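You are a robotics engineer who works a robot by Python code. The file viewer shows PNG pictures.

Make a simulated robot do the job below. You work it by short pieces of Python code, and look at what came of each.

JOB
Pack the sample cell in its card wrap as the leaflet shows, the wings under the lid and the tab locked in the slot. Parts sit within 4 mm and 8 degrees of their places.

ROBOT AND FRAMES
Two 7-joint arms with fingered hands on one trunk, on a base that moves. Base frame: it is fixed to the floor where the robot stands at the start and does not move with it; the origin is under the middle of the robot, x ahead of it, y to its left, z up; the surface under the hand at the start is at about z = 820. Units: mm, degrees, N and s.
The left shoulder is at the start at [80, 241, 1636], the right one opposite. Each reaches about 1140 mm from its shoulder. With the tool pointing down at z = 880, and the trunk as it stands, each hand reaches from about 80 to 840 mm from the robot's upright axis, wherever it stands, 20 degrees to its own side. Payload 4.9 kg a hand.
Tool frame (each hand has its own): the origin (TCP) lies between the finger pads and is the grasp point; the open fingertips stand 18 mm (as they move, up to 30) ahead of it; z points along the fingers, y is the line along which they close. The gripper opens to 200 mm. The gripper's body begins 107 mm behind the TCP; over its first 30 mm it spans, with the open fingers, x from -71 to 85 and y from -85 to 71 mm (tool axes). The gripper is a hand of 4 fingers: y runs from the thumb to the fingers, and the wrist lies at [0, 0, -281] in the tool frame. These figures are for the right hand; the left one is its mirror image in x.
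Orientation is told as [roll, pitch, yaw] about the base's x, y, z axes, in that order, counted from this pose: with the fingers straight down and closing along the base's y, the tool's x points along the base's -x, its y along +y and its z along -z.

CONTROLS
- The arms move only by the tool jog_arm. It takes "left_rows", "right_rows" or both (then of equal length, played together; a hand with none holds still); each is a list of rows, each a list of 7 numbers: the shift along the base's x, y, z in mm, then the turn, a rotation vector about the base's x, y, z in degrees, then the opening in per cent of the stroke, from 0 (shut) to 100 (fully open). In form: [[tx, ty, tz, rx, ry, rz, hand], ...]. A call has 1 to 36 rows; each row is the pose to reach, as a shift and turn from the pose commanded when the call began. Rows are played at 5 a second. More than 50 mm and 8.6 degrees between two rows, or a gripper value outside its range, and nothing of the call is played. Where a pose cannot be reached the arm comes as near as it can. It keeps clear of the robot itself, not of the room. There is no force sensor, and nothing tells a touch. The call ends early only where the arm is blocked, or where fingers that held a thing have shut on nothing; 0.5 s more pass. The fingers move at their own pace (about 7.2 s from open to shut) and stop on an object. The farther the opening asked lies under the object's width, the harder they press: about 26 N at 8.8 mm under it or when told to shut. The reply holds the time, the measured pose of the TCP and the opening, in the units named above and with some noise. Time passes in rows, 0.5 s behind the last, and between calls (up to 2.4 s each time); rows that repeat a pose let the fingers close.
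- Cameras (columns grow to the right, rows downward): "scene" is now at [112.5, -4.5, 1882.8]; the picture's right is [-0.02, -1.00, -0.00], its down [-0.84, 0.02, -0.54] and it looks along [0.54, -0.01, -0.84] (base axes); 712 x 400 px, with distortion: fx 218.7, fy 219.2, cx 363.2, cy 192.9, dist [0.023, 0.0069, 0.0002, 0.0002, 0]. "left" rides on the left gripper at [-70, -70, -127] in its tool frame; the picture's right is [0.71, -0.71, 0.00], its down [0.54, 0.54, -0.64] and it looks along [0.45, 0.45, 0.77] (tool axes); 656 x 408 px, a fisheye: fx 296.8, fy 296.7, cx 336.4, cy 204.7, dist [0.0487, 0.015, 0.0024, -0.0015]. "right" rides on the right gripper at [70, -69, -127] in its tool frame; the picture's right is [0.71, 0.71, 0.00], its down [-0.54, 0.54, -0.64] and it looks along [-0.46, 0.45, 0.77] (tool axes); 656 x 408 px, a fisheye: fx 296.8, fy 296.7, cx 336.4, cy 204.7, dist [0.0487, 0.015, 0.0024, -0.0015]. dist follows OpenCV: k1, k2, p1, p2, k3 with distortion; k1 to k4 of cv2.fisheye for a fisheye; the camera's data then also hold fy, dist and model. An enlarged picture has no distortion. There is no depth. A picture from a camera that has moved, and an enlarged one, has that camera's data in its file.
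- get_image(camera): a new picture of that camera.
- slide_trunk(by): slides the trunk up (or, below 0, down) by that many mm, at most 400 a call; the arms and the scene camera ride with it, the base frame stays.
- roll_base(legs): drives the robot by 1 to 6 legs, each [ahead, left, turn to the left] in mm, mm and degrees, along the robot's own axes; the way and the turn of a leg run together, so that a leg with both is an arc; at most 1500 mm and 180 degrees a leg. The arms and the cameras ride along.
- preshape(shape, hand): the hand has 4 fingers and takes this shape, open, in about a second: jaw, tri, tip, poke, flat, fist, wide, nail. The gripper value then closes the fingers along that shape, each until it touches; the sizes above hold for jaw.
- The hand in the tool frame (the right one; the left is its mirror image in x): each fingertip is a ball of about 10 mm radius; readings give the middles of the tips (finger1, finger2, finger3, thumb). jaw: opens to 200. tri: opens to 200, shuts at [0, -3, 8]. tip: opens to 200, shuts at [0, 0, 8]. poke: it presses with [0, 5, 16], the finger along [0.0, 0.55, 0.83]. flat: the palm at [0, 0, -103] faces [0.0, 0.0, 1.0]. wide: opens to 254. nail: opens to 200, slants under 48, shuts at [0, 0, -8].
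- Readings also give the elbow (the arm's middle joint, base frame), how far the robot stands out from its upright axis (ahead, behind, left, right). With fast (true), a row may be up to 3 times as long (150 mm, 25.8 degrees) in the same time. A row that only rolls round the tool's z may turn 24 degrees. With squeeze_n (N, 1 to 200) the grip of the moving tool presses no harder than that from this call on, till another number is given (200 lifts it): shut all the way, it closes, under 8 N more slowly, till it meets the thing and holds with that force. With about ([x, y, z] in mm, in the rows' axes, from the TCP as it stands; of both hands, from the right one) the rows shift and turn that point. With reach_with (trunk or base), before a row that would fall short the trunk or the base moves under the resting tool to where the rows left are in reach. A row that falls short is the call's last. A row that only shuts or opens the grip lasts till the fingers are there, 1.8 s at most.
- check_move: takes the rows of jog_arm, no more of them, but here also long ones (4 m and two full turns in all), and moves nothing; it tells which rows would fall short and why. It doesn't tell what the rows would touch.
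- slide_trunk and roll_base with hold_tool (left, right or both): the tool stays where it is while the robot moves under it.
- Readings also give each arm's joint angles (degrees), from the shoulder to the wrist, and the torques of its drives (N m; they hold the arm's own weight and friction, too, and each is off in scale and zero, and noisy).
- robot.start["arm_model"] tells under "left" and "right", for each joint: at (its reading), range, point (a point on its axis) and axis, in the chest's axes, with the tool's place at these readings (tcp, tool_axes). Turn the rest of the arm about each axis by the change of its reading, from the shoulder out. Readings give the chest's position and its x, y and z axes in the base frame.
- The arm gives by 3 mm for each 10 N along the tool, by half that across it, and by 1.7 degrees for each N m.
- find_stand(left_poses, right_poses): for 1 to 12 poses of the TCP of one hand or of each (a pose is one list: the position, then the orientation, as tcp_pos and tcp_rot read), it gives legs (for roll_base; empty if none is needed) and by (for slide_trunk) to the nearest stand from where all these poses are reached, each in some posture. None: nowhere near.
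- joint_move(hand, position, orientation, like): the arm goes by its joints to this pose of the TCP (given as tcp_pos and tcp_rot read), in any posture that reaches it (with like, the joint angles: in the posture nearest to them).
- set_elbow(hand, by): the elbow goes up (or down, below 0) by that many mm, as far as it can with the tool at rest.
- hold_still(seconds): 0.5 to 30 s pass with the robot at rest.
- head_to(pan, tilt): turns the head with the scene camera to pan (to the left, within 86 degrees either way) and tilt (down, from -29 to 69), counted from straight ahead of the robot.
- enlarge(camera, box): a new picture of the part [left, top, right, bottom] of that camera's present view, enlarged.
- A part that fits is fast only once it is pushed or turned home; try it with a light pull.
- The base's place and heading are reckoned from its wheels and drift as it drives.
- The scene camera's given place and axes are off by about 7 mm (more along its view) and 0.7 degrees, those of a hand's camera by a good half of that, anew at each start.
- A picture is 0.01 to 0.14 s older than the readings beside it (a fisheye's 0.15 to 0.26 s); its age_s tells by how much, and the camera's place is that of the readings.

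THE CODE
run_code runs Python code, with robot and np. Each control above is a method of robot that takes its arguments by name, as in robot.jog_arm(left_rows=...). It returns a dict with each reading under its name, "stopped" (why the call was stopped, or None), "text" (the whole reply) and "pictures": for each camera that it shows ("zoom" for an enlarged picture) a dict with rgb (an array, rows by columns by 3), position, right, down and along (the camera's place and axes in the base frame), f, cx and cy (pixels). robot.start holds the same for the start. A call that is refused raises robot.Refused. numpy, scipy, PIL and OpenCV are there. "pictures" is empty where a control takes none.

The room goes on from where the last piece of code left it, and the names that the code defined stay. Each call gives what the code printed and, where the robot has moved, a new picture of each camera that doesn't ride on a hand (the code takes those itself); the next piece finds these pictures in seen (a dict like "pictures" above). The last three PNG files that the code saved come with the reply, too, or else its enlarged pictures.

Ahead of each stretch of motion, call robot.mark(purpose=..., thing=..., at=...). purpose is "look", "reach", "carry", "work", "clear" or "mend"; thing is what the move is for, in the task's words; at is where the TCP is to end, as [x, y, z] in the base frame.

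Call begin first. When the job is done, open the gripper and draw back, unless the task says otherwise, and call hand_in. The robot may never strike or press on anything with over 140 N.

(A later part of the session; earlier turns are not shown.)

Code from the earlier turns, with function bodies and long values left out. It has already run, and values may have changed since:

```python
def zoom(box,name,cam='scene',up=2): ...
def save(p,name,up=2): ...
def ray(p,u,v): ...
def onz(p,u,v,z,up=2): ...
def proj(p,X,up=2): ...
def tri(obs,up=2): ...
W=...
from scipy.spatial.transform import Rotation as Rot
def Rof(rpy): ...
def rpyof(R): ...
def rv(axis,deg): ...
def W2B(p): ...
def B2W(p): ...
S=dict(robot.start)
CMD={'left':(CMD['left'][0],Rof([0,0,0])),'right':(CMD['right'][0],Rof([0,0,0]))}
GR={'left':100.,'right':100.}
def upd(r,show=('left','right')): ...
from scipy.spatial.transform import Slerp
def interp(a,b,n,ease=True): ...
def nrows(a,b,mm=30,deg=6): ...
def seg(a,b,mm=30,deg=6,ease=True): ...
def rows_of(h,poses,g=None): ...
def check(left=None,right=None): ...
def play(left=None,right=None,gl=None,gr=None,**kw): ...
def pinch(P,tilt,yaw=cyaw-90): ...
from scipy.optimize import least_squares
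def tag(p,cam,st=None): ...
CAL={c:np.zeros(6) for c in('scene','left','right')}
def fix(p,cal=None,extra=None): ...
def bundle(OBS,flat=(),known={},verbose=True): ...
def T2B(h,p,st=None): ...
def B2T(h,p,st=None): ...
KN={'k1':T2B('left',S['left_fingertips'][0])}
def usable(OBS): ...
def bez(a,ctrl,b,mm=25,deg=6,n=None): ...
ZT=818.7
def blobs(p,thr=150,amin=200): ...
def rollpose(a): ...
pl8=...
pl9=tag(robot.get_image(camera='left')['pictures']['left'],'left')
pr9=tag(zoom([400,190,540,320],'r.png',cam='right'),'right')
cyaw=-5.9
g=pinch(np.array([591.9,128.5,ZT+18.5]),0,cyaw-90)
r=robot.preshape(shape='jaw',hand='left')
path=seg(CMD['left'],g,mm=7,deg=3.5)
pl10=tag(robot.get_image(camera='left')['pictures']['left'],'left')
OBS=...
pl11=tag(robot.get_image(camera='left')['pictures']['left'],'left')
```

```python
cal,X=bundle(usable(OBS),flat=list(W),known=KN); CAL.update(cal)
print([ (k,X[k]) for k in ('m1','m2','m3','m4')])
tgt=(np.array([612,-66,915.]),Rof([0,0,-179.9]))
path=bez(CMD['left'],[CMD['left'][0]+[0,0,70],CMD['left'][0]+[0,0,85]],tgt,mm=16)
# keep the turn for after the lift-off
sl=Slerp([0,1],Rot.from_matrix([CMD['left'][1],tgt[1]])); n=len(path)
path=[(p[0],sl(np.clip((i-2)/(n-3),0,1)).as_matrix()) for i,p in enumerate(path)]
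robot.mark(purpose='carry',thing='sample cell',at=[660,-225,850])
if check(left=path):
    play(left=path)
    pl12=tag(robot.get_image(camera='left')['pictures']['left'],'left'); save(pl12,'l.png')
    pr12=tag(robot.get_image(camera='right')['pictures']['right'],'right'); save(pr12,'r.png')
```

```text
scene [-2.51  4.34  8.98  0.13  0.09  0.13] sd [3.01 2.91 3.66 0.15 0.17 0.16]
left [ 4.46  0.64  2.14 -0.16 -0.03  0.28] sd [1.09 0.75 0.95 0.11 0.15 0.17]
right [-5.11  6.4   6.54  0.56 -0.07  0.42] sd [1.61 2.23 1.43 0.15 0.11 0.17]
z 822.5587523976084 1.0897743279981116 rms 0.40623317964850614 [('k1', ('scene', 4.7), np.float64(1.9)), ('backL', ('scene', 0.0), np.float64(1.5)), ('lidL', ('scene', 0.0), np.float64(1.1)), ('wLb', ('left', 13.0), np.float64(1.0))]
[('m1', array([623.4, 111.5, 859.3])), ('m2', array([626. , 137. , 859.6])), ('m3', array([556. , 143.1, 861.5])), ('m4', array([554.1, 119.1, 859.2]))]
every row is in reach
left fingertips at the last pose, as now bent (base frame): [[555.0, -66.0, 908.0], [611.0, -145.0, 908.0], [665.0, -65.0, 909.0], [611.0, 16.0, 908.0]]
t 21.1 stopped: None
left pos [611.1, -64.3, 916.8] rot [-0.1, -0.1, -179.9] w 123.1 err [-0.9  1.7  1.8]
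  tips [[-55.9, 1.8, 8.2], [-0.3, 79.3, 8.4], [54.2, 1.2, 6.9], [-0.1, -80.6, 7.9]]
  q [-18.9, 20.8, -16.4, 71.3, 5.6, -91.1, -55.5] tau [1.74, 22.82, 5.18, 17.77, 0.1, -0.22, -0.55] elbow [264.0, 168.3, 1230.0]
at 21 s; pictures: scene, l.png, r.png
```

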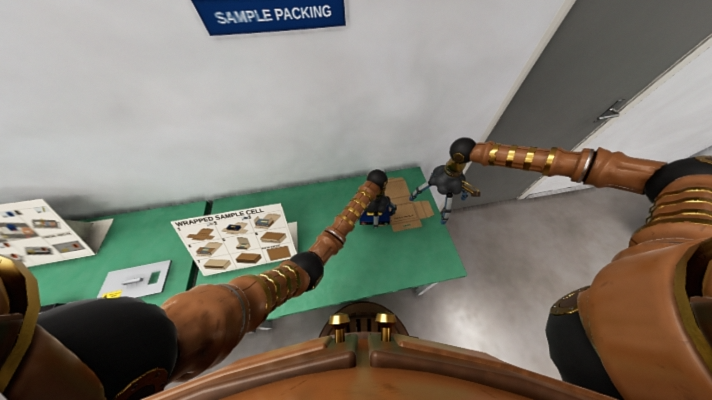

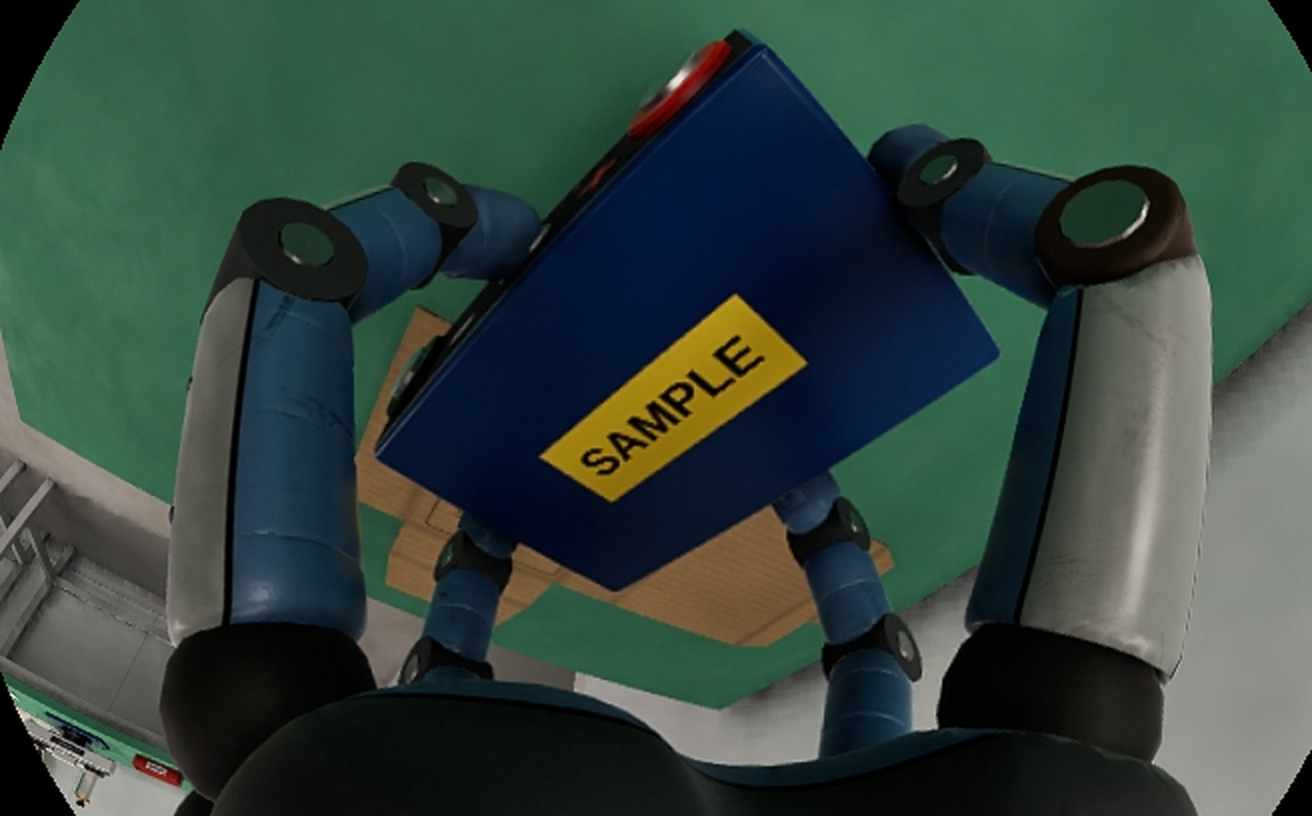

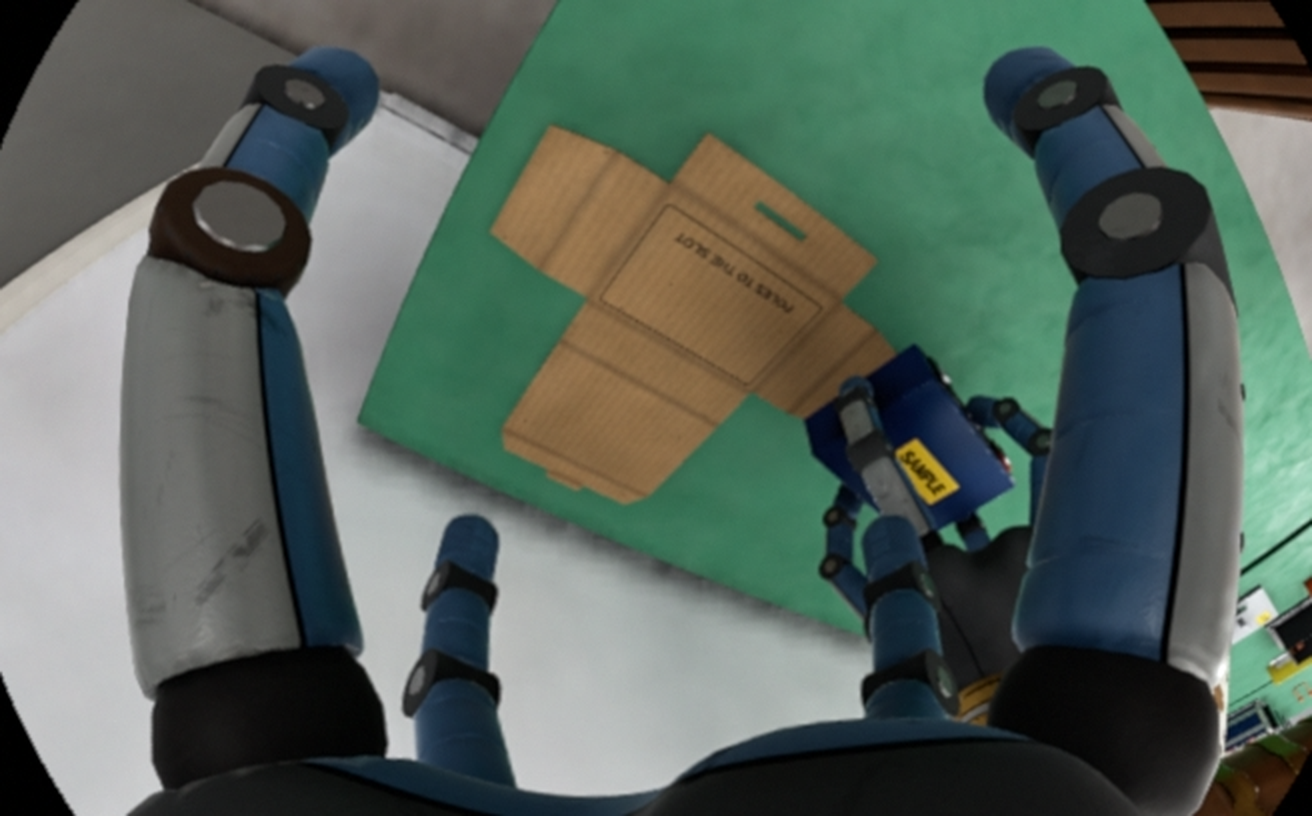

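```python
pr13=tag(zoom([390,160,530,290],'r.png',cam='right'),'right')
pl13=tag(zoom([170,135,460,370],'l.png',cam='left'),'left')
ps13=tag(zoom([352,180,442,236],'a.png'),'scene')
```

```text
3.82 times; it has an f, cx and cy of its own
1.90 times; it has an f, cx and cy of its own
7.13 times; it has an f, cx and cy of its own
at 21 s; pictures: r.png, l.png, a.png
```

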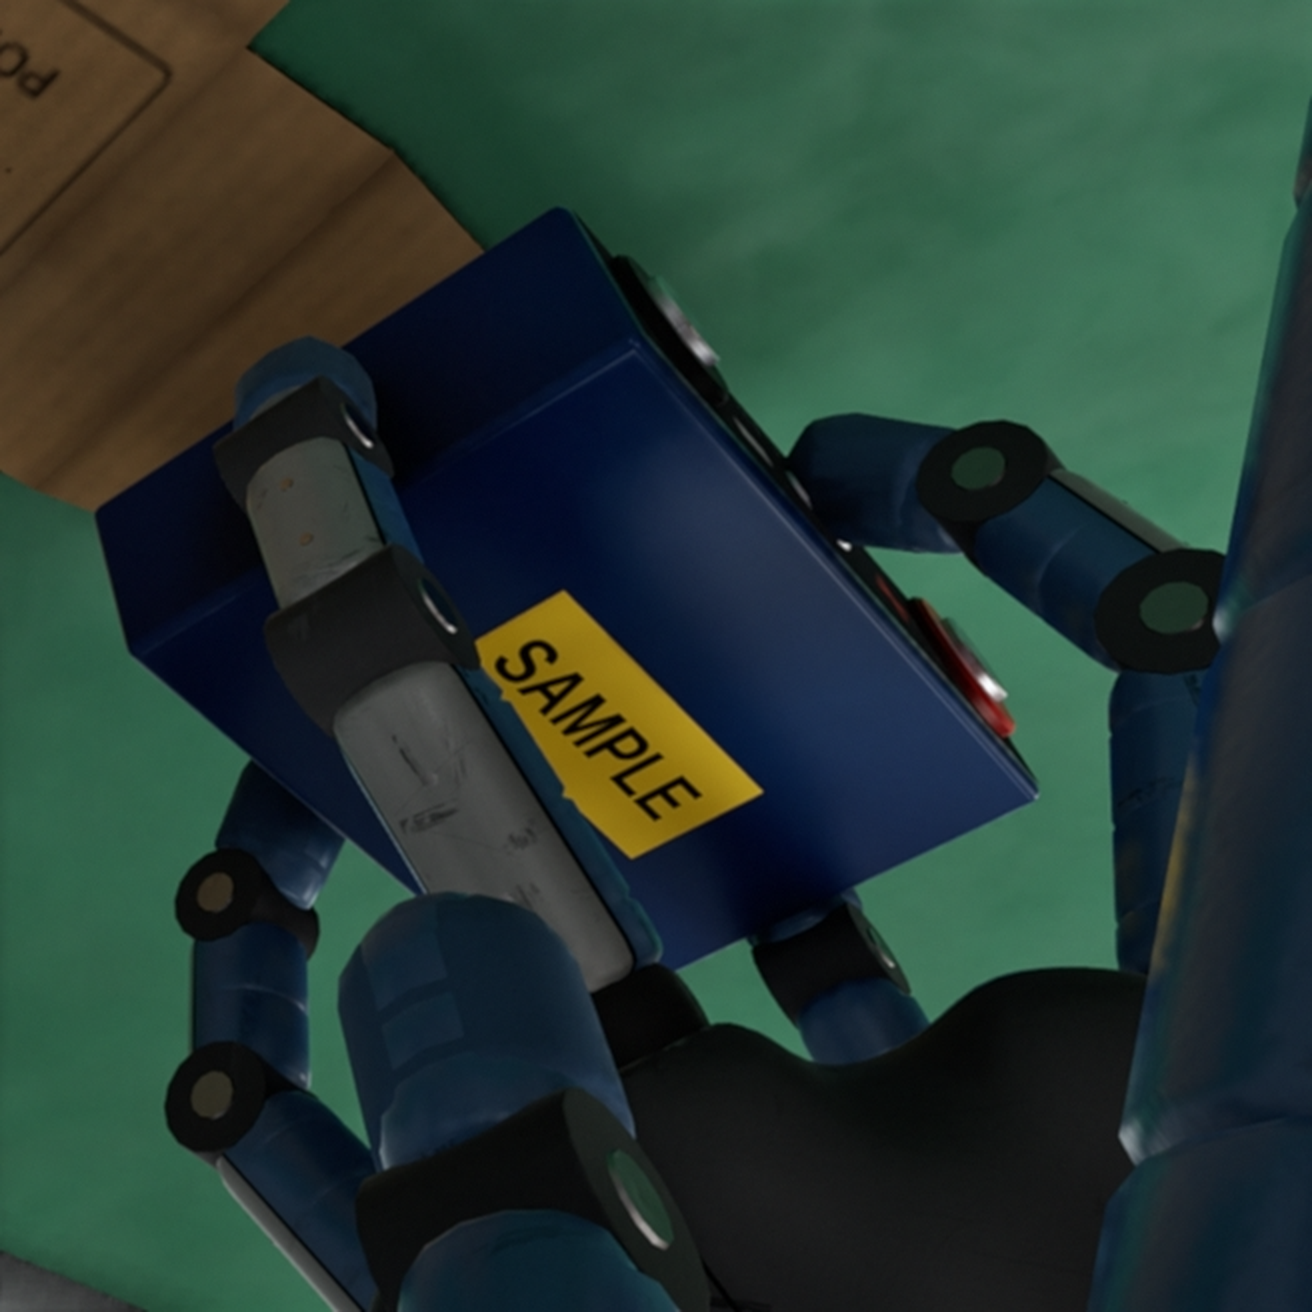

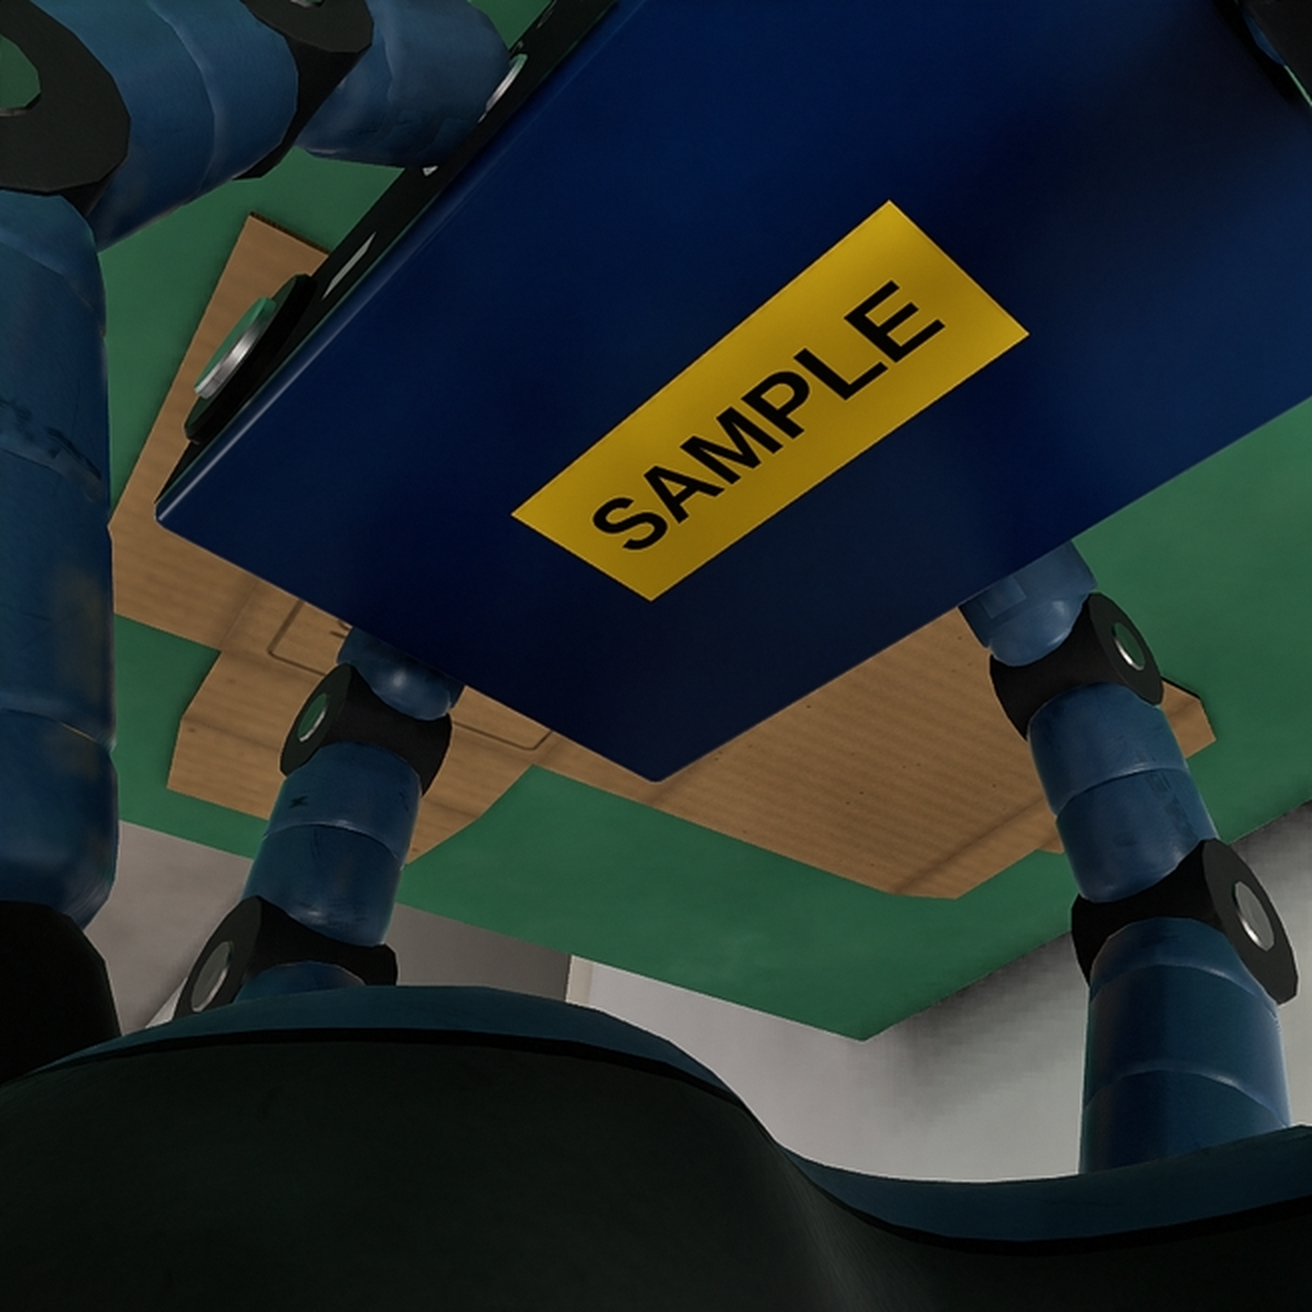

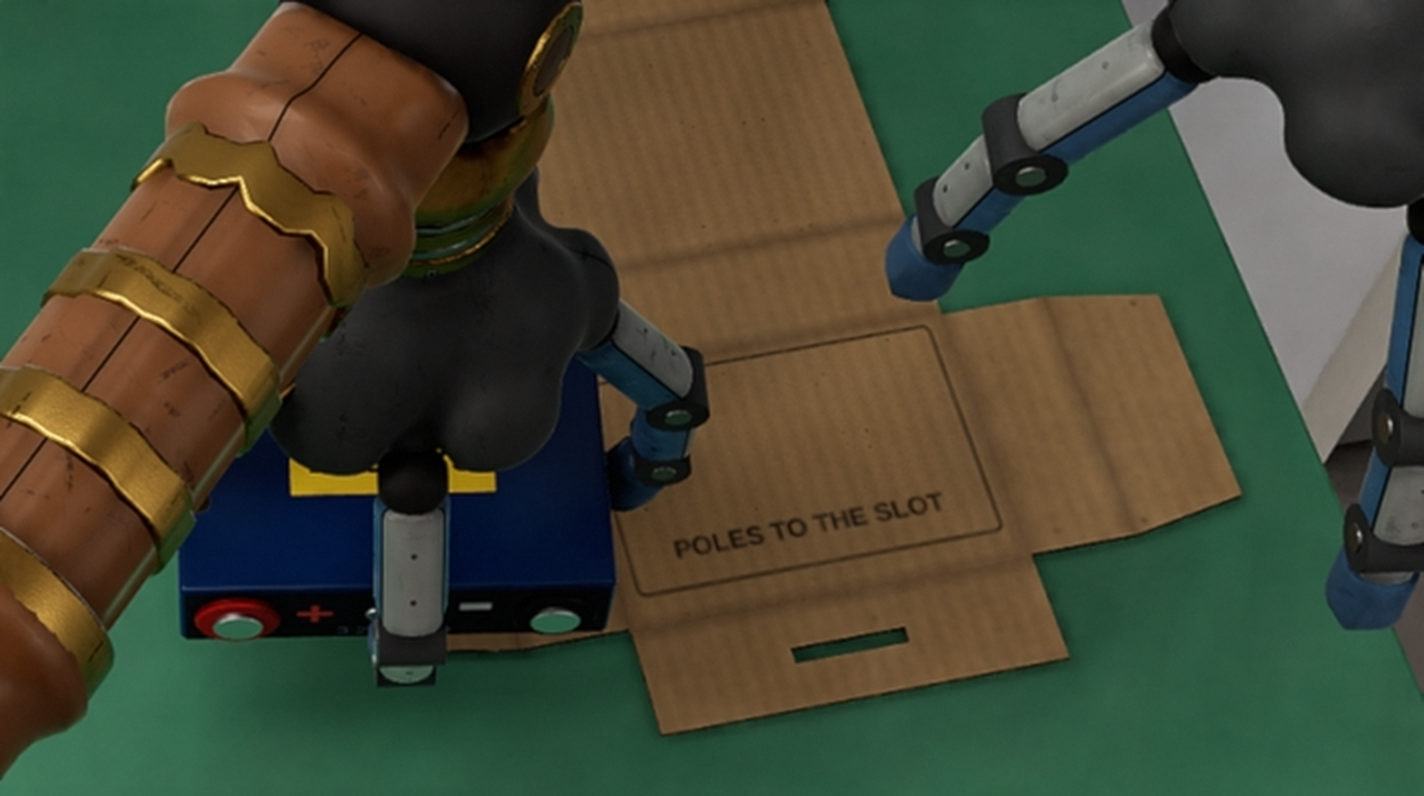

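```python
OBS+=[('h1',pl13,(511,515)),('h2',pl13,(652,601)),('h3',pl13,(1029,334)),('h4',pl13,(890,200)),
('h1',pr13,(564,589)),('h3',pr13,(632,859)),('h4',pr13,(763,792)),('h1',ps13,(496,491)),('h4',ps13,(290,496)),
('fL',pl13,(248,215)),('bFR',pl13,(221,651)),('wRf',pl13,(166,788)),('sRf',pl13,(182,714)),('bBR',pl13,(533,765)),('lipR',pl13,(957,899)),('lipL',pl13,(1215,738)),('lidL',pl13,(1197,699)),
('fL',ps13,(661,735)),('fR',ps13,(1069,658)),('bFR',ps13,(1032,555)),('wRf',ps13,(1241,494)),('wRb',ps13,(1159,294)),('bBR',ps13,(941,314)),('bFL',pr13,(248,46))]
cal,X=bundle(usable(OBS),flat=list(W),known=KN); CAL.update(cal)
print([(k,B2T('left',X[k])) for k in ('h1','h3','h4')], X['m1'])
O=np.mean([X[k] for k in('bFL','bFR','bBL','bBR')],0); 
d=(X['lidL']+X['lidR']-X['fL']-X['fR']); YAW=np.degrees(np.arctan2(d[1],d[0])); print(O,YAW)
for k in W: print(k,B2W(X[k]))
X_pre=dict(X); O_pre=O.copy(); YAW_pre=YAW
rb=np.array(S['robot x, y, heading']); dd=W2B([-610,70,0])[:2]-rb[:2]; th=YAW-rb[2]
leg=(rv([0,0,1],-th/2-rb[2])@np.r_[dd,0])[:2]; print(leg,th)
robot.mark(purpose='carry',thing='sample cell',at=[float(O[0]),float(O[1]),917])
r=robot.roll_base(legs=[[float(leg[0]),float(leg[1]),float(th)]]); upd(r); print(r['text'])
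```

```text
scene [-1.09  4.42  7.64  0.09  0.01  0.14] sd [2.44 2.47 2.99 0.12 0.13 0.13]
left [ 3.72 -0.37  2.2  -0.26  0.1   0.28] sd [0.52 0.4  0.87 0.08 0.08 0.13]
right [-4.86  5.33  6.44  0.55 -0.08  0.39] sd [1.2  1.46 1.23 0.12 0.09 0.13]
z 822.1023351022429 0.9968757805101245 rms 0.4042404295858228 [('k1', ('scene', 4.7), np.float64(1.8)), ('backL', ('scene', 0.0), np.float64(1.5)), ('lidL', ('scene', 0.0), np.float64(1.1)), ('sRf', ('scene', 0.0), np.float64(1.0))]
[('h1', array([-13.9,  35.9, -11.5])), ('h3', array([ 12.3, -33.6, -11.5])), ('h4', array([-13.5, -33.7, -11.4]))] [622.9 111.3 859. ]
[ 658.9 -223.1  822. ] 10.024511150002672
fR [-95.3 -76.8   0.2]
fL [-95.2  76.6   0.4]
bFR [-52.8 -77.6  -0. ]
bFL [-53.1  77.6  -0.1]
bBR [ 53.2 -77.6   0. ]
bBL [52.7 77.6  0.1]
wRf [ -44.6 -163.2    0.2]
wRb [  45.  -163.4    0.1]
wLf [-44.4 162.9   0.1]
wLb [ 44.8 162.6   0.3]
sRf [ -52.7 -118.8   -0.4]
sRb [  52.6 -118.6    0.3]
sLf [-53.1 118.2   0.4]
sLb [ 52.4 118.7  -0. ]
lidR [209.3 -77.3   0.3]
lidL [208.6  77.    0.4]
lipR [231.7 -65.4  -0.1]
lipL [230.8  65.3   0.2]
tabR [240.6 -17.7  -0. ]
tabL [241.1  16.8   0.1]
tabR0 [232.3 -20.   -0.2]
tabL0 [232.   19.7   0.2]
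slot1 [-77.7 -21.4   0.1]
slot2 [-71.8 -21.7   0.1]
slot3 [-71.7  21.6   0.1]
slot4 [-77.7  21.7   0. ]
backL [97.5 77.5  0.4]
backR [ 98.8 -76.6   0.1]
oFR [-40.5 -70.4   0.1]
oFL [-40.9  70.3   0. ]
oBL [48.9 70.1  0.3]
oBR [ 49.  -70.    0.2]
[  20.3 -264.9] 9.924511150002672
t 23.8 stopped: None
left pos [656.5, -226.3, 916.8] rot [-0.2, -0.1, -170.1] w 122.7 err [  44.5 -160.3    1.8]
  tips [[-55.9, 1.8, 8.2], [-0.3, 79.3, 8.4], [54.2, 1.2, 6.9], [-0.1, -80.6, 7.9]]
  q [-18.9, 20.9, -16.3, 71.2, 5.6, -91.1, -55.4] tau [2.85, 22.2, 5.82, 17.34, -0.06, -0.27, -0.54] elbow [276.9, -55.7, 1233.2]
right pos [684.8, -488.5, 1084.9] rot [0.1, 0.2, 9.6] w 199.9 err [  91.7 -160.2   -1.3]
  tips [[108.4, -0.5, 8.0], [0.4, 109.2, 8.1], [-108.8, 0.0, 8.4], [0.0, -110.1, 7.8]]
  q [60.7, 79.3, -116.7, 106.8, 70.8, -68.2, -37.5] tau [0.08, 23.83, 11.98, 1.38, 0.12, 0.09, 0.02] elbow [463.8, -802.2, 1536.0]
clock: 23.8
left_tcp_pos: [656.5, -226.3, 916.8]
left_tcp_rot: [-0.2, -0.1, -170.1]
left_width: 122.7
left_shape: jaw
left_fingertips: [[-55.9, 1.8, 8.2], [-0.3, 79.3, 8.4], [54.2, 1.2, 6.9], [-0.1, -80.6, 7.9]]
left_joint angles: [-18.9, 20.9, -16.3, 71.2, 5.6, -91.1, -55.4]
left_joint torques: [2.85, 22.2, 5.82, 17.34, -0.06, -0.27, -0.54]
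left_elbow: [276.9, -55.7, 1233.2]
right_tcp_pos: [684.8, -488.5, 1084.9]
right_tcp_rot: [0.1, 0.2, 9.6]
right_width: 199.9
right_shape: jaw
right_fingertips: [[108.4, -0.5, 8.0], [0.4, 109.2, 8.1], [-108.8, 0.0, 8.4], [0.0, -110.1, 7.8]]
right_joint angles: [60.7, 79.3, -116.7, 106.8, 70.8, -68.2, -37.5]
right_joint torques: [0.08, 23.83, 11.98, 1.38, 0.12, 0.09, 0.02]
right_elbow: [463.8, -802.2, 1536.0]
trunk travel left (down, up): [-654.0, 186.0]
robot x, y, heading: [41.8, -265.1, 9.8]
stands out: [714.0, 300.0, 335.0, 689.0]
chest position: [52.7, -268.6, 1636.1]
chest axes: [[0.9857, 0.1685, -0.0051], [-0.1685, 0.9857, 0.003], [0.0055, -0.0021, 1.0]]
head pan, tilt: [-1.1, 57.0]
at 24 s; pictures: scene
```

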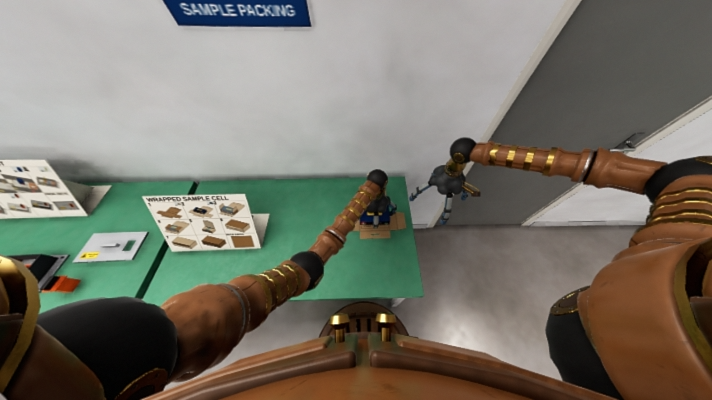

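```python
Rb=rv([0,0,1],9.7)
CMD['left']=(np.array(S['left_tcp_pos'])-Rb@np.array([-.9,1.7,1.8]),Rb@CMD['left'][1])
CMD['right']=(np.array(S['right_tcp_pos'])+[0,0,.5],Rb@CMD['right'][1])
def shot(cam,name=None,box=None):
    if box is None:
        p=robot.get_image(camera=cam)['pictures'][cam]
    else:
        p=robot.enlarge(camera=cam,box=[int(b) for b in box])['pictures']['zoom']
    if name: save(p,name)
    return tag(p,cam)
FULL={}
def look(cam,pts,name=None,margin=6):
    f=shot(cam); FULL[cam]=f; uv=proj(fix(f),pts,up=1); h,w=f['rgb'].shape[:2]
    box=[max(0,uv[:,0].min()-margin),max(0,uv[:,1].min()-margin),min(w,uv[:,0].max()+margin),min(h,uv[:,1].max()+margin)]
    return shot(cam,name,box)
WM={'fR':(-95.3,-77),'fL':(-95.3,77),'bFR':(-53,-77.6),'bFL':(-53,77.6),'bBR':(53,-77.6),'bBL':(53,77.6),'wRf':(-44.7,-163.1),'wRb':(44.8,-163.1),'wLf':(-44.6,163),'wLb':(44.8,163),
'sRf':(-52.8,-118.6),'sRb':(52.6,-118.6),'sLf':(-52.8,118.6),'sLb':(52.6,118.6),'lidR':(209,-77.2),'lidL':(209,77.2),'lipR':(231.7,-65.4),'lipL':(231.4,65.3),'tabR':(240.9,-17.3),'tabL':(240.9,17.3),
'slot1':(-77.7,-21.6),'slot2':(-71.7,-21.6),'slot3':(-71.7,21.6),'slot4':(-77.7,21.6)}
allp=[W2B([*v,0]) for v in WM.values()]
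pr14=look('right',allp,'r.png'); ps14=look('scene',allp,'a.png',2); pl14=shot('left','l.png')
```

```text
at 24 s; pictures: r.png, a.png, l.png
```

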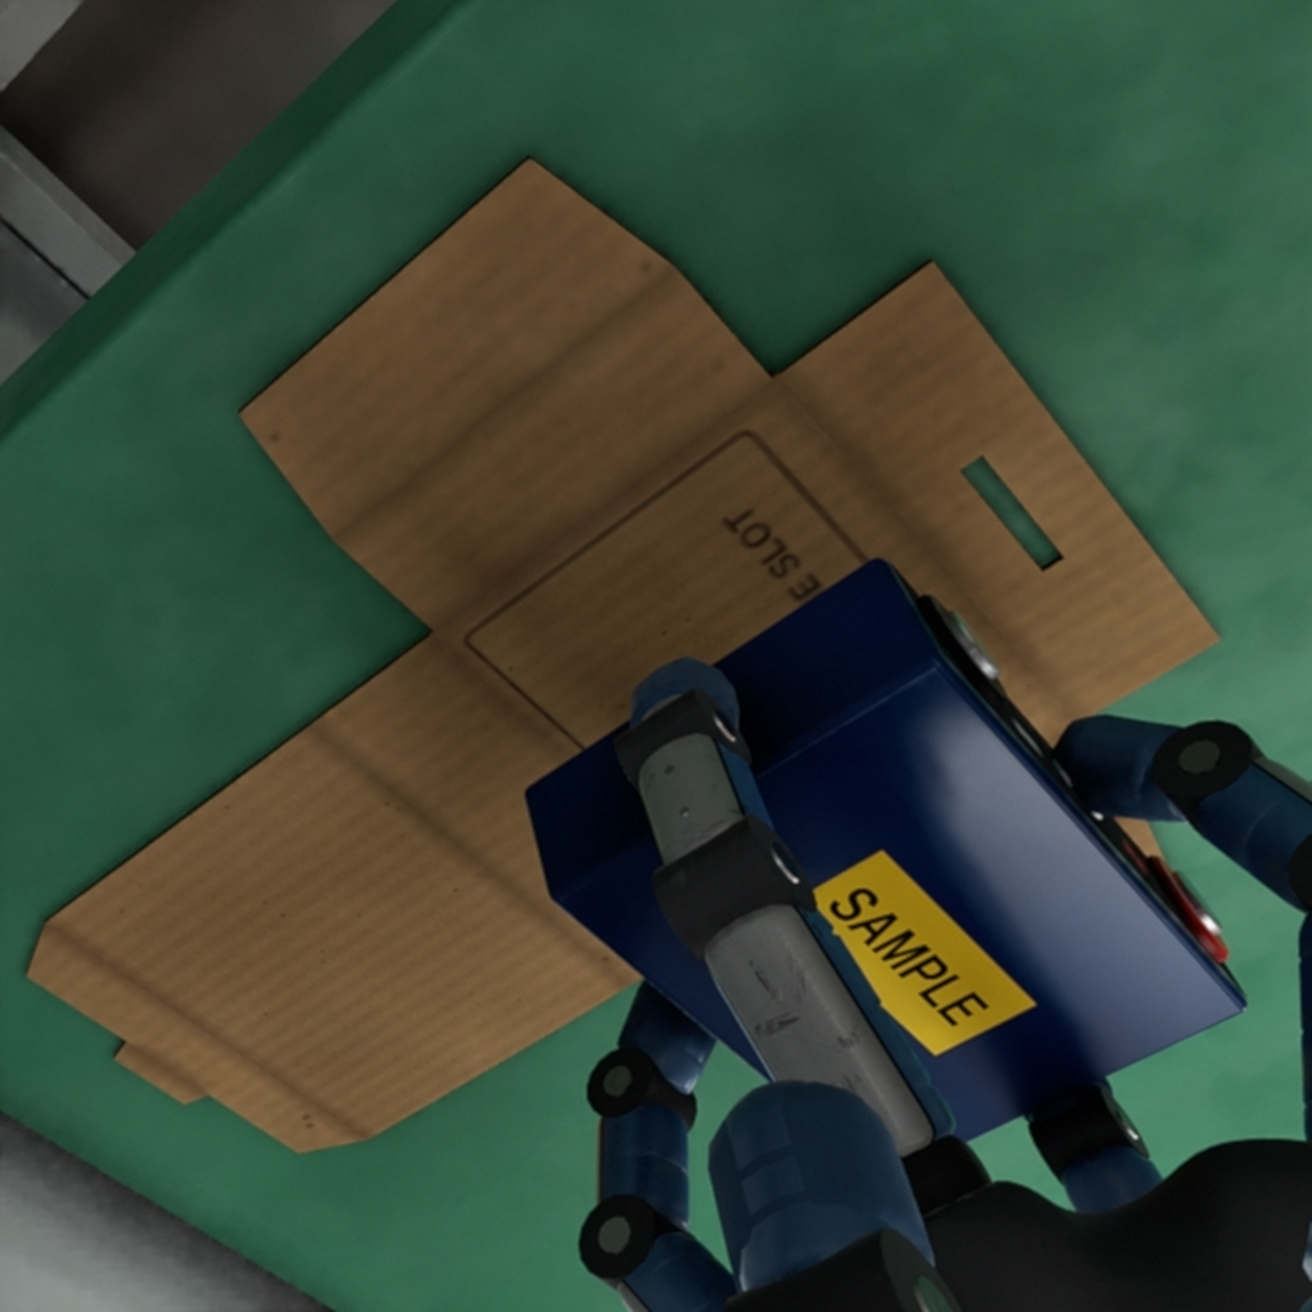

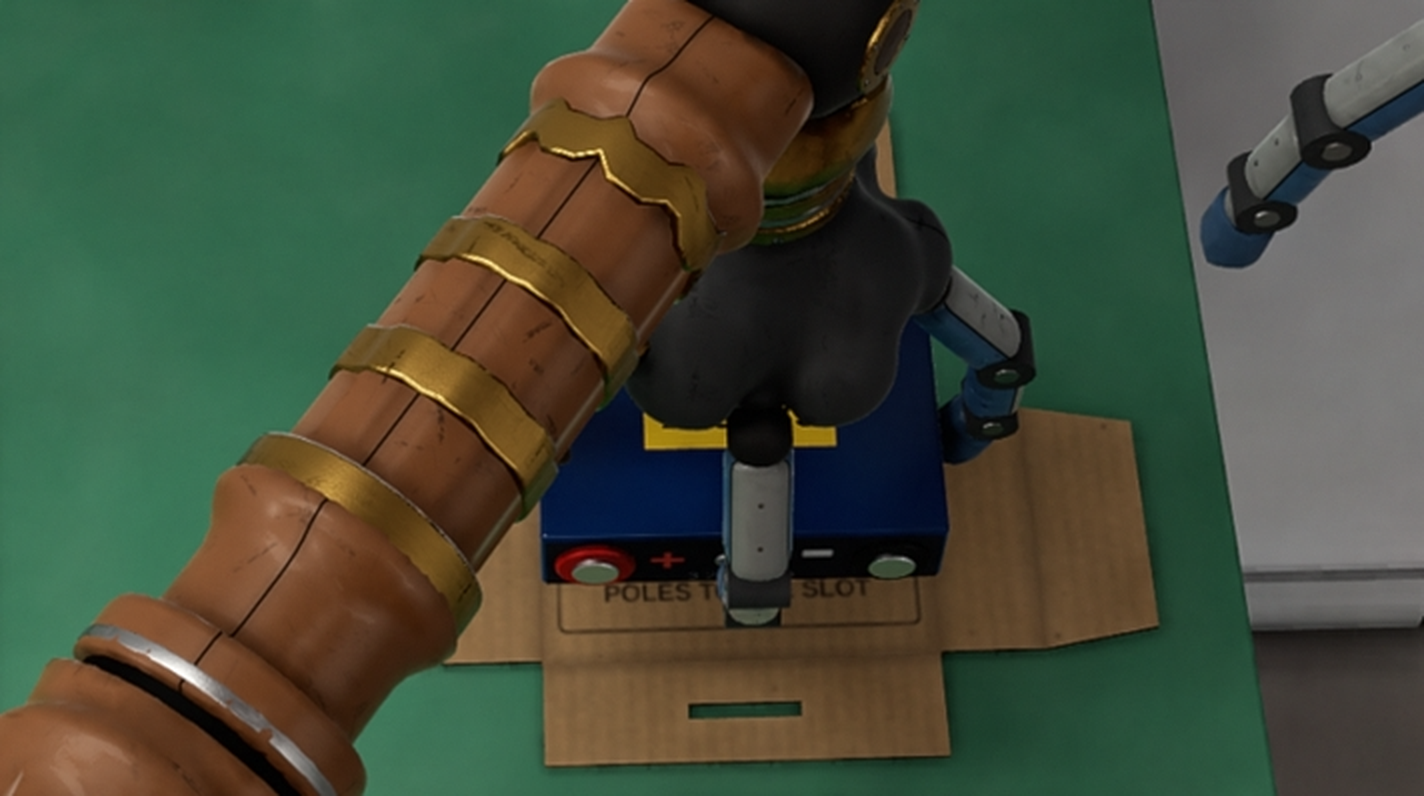

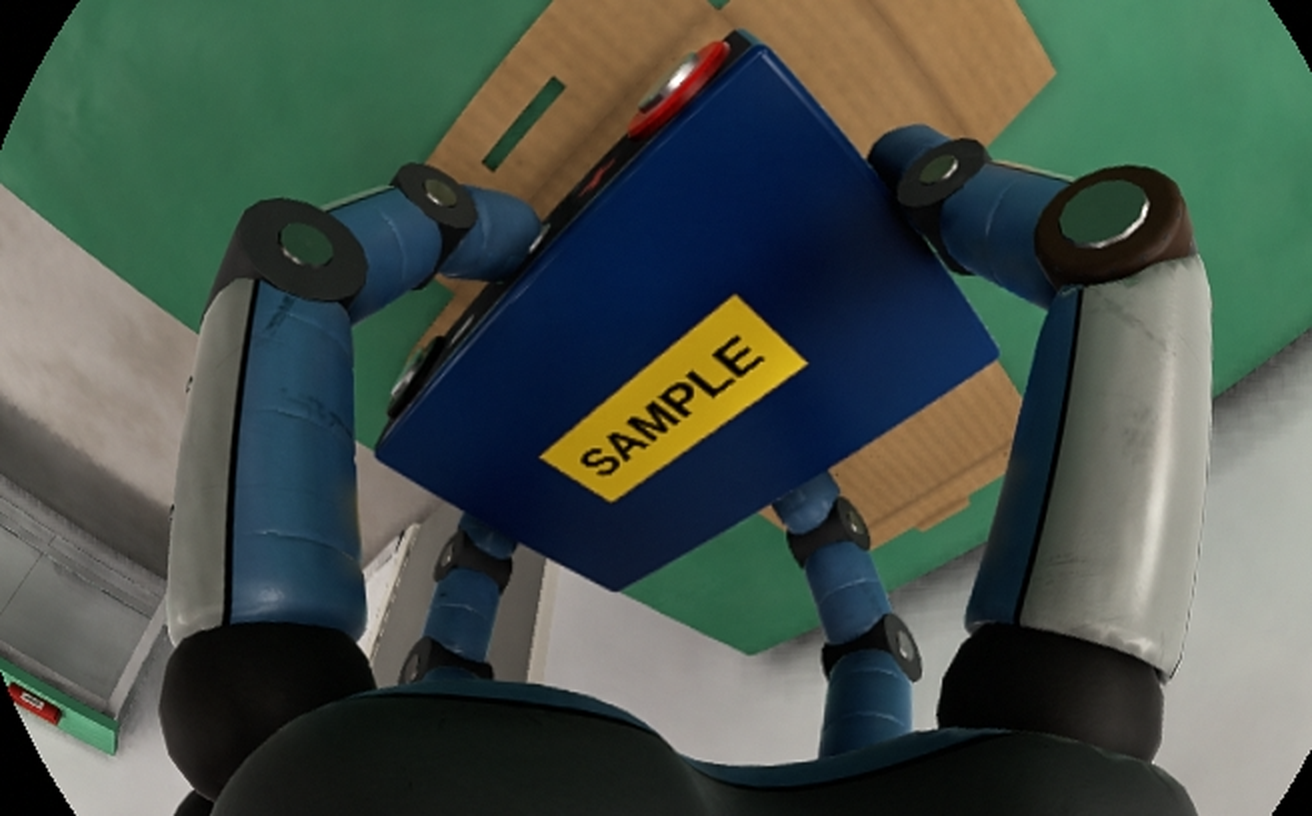

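```python
def fitwrap(obs,z=None,set_=True):
    global O,YAW
    z=O[2] if z is None else z
    def one(ob):
        P=np.array([onz(fix(p),*uv,z)[:2] for k,p,uv in ob]); M=np.array([WM[k] for k,p,uv in ob])
        a=P-P.mean(0); b=M-M.mean(0); th=np.arctan2((b[:,0]*a[:,1]-b[:,1]*a[:,0]).sum(),(a*b).sum())
        R2=rv([0,0,1],np.degrees(th))[:2,:2]; o=P.mean(0)-R2@M.mean(0)
        return o,np.degrees(th),np.abs(P-(M@R2.T+o)).max(),np.sqrt((a**2).sum()/(b**2).sum())
    for c in('scene','left','right'):
        ob=[o for o in obs if o[1]['cam']==c]
        if len(ob)>1: print(c,*[np.round(x,3) for x in one(ob)])
    o,th,e,s=one(obs); print('all',o,th,e)
    if set_: O=np.r_[o,z]; YAW=th
ob14=[('wRf',pr14,(530,157)),('wRb',pr14,(238,412)),('bFR',pr14,(772,377)),('bBR',pr14,(431,633)),('fR',pr14,(932,260)),('fL',pr14,(1221,638)),('lipR',pr14,(26,973)),('lipL',pr14,(299,1153)),('slot1',pr14,(984,456)),('slot3',pr14,(1043,572)),
('fL',ps14,(545,766)),('fR',ps14,(950,755)),('bFR',ps14,(942,651)),('bFL',ps14,(543,661)),('wRf',ps14,(1158,626)),('wRb',ps14,(1131,421)),
('slot4',pl14,(554,75)),('slot3',pl14,(566,85)),('slot2',pl14,(493,171)),('slot1',pl14,(482,162)),('bFL',pl14,(719,10)),('wLb',pl14,(1056,72)),('tabR',pl14,(922,531)),('tabL',pl14,(969,506))]
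fitwrap(ob14)
print(B2T('left',tri([(fix(pr14),884,851),(fix(pl14),539,457),(fix(ps14),836,446)])[0]),B2T('left',tri([(fix(pr14),1037,1004),(fix(pl14),736,294),(fix(ps14),644,450)])[0]))
```

```text
scene [ 661.7 -229.8] 9.91 0.495 0.999
left [ 662.4 -231.3] 9.517 2.888 1.008
right [ 659.8 -228.6] 9.885 1.182 1.004
all [ 661.3 -229.8] 9.676085648910306 4.134422956127878
[-14.   35.5 -13.7] [-13.8 -33.9 -13.9]
at 24 s; pictures: none, as the robot has not moved
```

```python
def bundle(OBS,flat=(),known={},T0=23):
    names=sorted({o[0] for o in OBS}); shots=sorted({o[1]['shot'] for o in OBS}); cams=['scene','left','right']
    X0=[known[n] if n in known else tri([(fix(p),*uv) for k,p,uv in OBS if k==n])[0] for n in names]
    pre_=[]
    for k,p,uv in OBS:
        o,d=ray(p,(uv[0]+.5)/2-.5,(uv[1]+.5)/2-.5); i=names.index(k); dist=np.linalg.norm(X0[i]-o)
        pre_.append((i,cams.index(p['cam']),shots.index(p['shot']),o,d,p['Rm'],np.hypot(.3,.6*dist/p['f'])/dist,p['shot'][1]<T0))
    I,Cm,Sh,Oo,D,RM,SG,OLD=[np.array([x[j] for x in pre_]) for j in range(8)]
    ns=len(shots); fi=[names.index(n) for n in flat if n in names]; ki=[names.index(n) for n in known if n in names]
    def res(x,full=False):
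        c=x[:18].reshape(3,6); s=x[18:18+6*ns].reshape(ns,6); z=x[18+6*ns]; T=x[19+6*ns:22+6*ns]; X=x[22+6*ns:].reshape(-1,3)
        cc=c[Cm]+s[Sh]; o=Oo+np.einsum('nij,nj->ni',RM,cc[:,:3]); d=Rot.from_rotvec(np.einsum('nij,nj->ni',RM,np.radians(cc[:,3:]))).apply(D)
        Rz=rv([0,0,1],T[2]); mv=lambda p:(p-O_pre)@Rz.T+O_pre+[T[0],T[1],0]
        o[OLD]=mv(o[OLD]); d[OLD]=d[OLD]@Rz.T
        v=X[I]-o; e=np.cross(v,d)
        if full: return np.linalg.norm(e,axis=1)
        pri=c/np.array([[4,4,6,.4,.4,.4],[2.5,2.5,2.5,.25,.25,.25],[2.5,2.5,2.5,.25,.25,.25]])
        return np.concatenate([(e/(np.linalg.norm(v,axis=1)*SG)[:,None]).ravel(),pri.ravel(),(s/np.array([.4,.4,.4,.07,.07,.07])).ravel(),(X[fi,2]-z)/.4]+[(X[i]-(mv(known[names[i]]) if names[i]=='k1' else known[names[i]]))/1.2 for i in ki])
    x0=np.concatenate([np.concatenate([CAL[c] for c in cams]),np.zeros(6*ns),[823,2,-6,0],np.ravel(X0)])
    sol=least_squares(res,x0,loss='soft_l1',f_scale=2.5); x=sol.x
    sd=np.sqrt(np.diag(np.linalg.pinv(sol.jac.T@sol.jac)))
    cal={c:x[6*i:6*i+6] for i,c in enumerate(cams)}; X=dict(zip(names,x[22+6*ns:].reshape(-1,3)))
    e=res(x,True)
    with np.printoptions(precision=2):
        for i,c in enumerate(cams): print(c,cal[c],'sd',sd[6*i:6*i+6])
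        print('z',x[18+6*ns],sd[18+6*ns],'T',x[19+6*ns:22+6*ns],'rms',np.sqrt((e**2).mean()),[(OBS[i][0],OBS[i][1]['shot'],round(float(e[i]),1)) for i in np.argsort(-e)[:5]])
    return cal,X
OBS+=ob14+[('i1',pr14,(884,851)),('i1',pl14,(539,457)),('i1',ps14,(836,446)),('i4',pr14,(1037,1004)),('i4',pl14,(736,294)),('i4',ps14,(644,450)),('i3',pr14,(936,1055)),('i3',pl14,(808,364))]
cal,X=bundle(usable(OBS),flat=list(W),known=KN); CAL.update(cal)
fitwrap(ob14,z=X['bFL'][2])
print([(k,B2T('left',X[k])) for k in ('i1','i3','i4')], X['m1'],np.mean([X[k] for k in('bFL','bFR','bBL','bBR')],0))
```

```text
scene [-0.66  3.51  2.77  0.08  0.02  0.11] sd [2.44 2.36 3.33 0.12 0.13 0.14]
left [ 3.15 -0.14  1.58 -0.24  0.06  0.17] sd [0.61 0.51 1.15 0.1  0.09 0.14]
right [-5.23  3.19  5.08  0.59 -0.08  0.36] sd [1.31 1.57 1.43 0.12 0.1  0.14]
z 822.1101367396718 1.3169757580852703 T [ 1.78 -6.5  -0.22] rms 0.3980913086794153 [('backL', ('scene', 0.0), 1.3), ('wLb', ('left', 13.0), 1.3), ('k1', ('scene', 4.7), 1.2), ('tabL', ('left', 23.8), 1.1), ('backL', ('right', 0.0), 1.1)]
scene [ 661.8 -231.1] 9.935 0.736 1.004
left [ 662.  -231.4] 9.628 3.27 1.01
right [ 660.6 -229.9] 9.917 1.503 1.007
all [ 661.5 -230.7] 9.789461834089794 3.9690444970688077
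[('i1', array([-13.4,  36.8, -12.6])), ('i3', array([ 13.1, -33.2, -12.2])), ('i4', array([-13. , -33.2, -12.2]))] [626.2 104.6 859.1] [ 661.4 -231.1  822. ]
at 24 s; pictures: none, as the robot has not moved
```

```python
O=np.mean([X[k] for k in('bFL','bFR','bBL','bBR')],0); d=(X['lidL']+X['lidR']-X['fL']-X['fR']); YAW=np.degrees(np.arctan2(d[1],d[0])); print(O,YAW)
WM={k:B2W(X[k])[:2] for k in W}; print(WM)
def RW(yaw=0): return Rof([0,0,YAW+yaw])
tgt=(W2B([3.8,1.8,26.7+5])-Rb@np.array([-.5,1.,1.5]),RW(180))
path=seg(CMD['left'],tgt,mm=11)
robot.mark(purpose='carry',thing='sample cell',at=list(W2B([3.8,1.8,26.7])))
play(left=path)
base=[W2B([u,v,w]) for u in(-95,60) for v in(-85,85) for w in (0,45)]
pr15=look('right',base,'r.png'); ps15=look('scene',base,'a.png',4); pl15=shot('left','l.png')
```

```text
[ 661.4 -231.1  822. ] 9.837676601757215
{'fR': array([-95.8, -77.2]), 'fL': array([-95.8,  77. ]), 'bFR': array([-53.2, -77.9]), 'bFL': array([-53.4,  77.7]), 'bBR': array([ 53.6, -77.7]), 'bBL': array([52.9, 77.9]), 'wRf': array([ -44.8, -163.7]), 'wRb': array([  45.1, -164. ]), 'wLf': array([-44.7, 163.5]), 'wLb': array([ 44.9, 163.3]), 'sRf': array([ -53. , -119.3]), 'sRb': array([  52.7, -119.1]), 'sLf': array([-53.2, 118.6]), 'sLb': array([ 52.5, 119.3]), 'lidR': array([210. , -77.7]), 'lidL': array([209.4,  77.5]), 'lipR': array([232.4, -65.6]), 'lipL': array([232. ,  65.6]), 'tabR': array([241.4, -17.7]), 'tabL': array([242.1,  16.7]), 'tabR0': array([233. , -19.9]), 'tabL0': array([232.8,  19.8]), 'slot1': array([-78.3, -21.4]), 'slot2': array([-72.3, -21.8]), 'slot3': array([-72.3,  21.9]), 'slot4': array([-78.2,  21.8]), 'backL': array([98. , 77.7]), 'backR': array([ 99.1, -76.9]), 'oFR': array([-40.8, -70.6]), 'oFL': array([-41.2,  70.6]), 'oBL': array([49.1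, 70.4]), 'oBR': array([ 49.1, -70.3])}
t 25.5 stopped: None
left pos [665.6, -227.6, 852.9] rot [-0.1, -0.1, -170.1] w 122.6 err [0.1 2.  0.7]
  tips [[-55.9, 1.8, 8.2], [-0.3, 79.3, 8.4], [54.2, 1.2, 6.9], [-0.1, -80.6, 7.9]]
  q [-20.2, 23.7, -16.5, 58.1, 6.5, -80.9, -55.4] tau [2.82, 23.49, 5.68, 16.74, 0.02, -0.21, -0.53] elbow [294.0, -66.3, 1243.5]
at 25 s; pictures: scene, r.png, a.png, l.png
```

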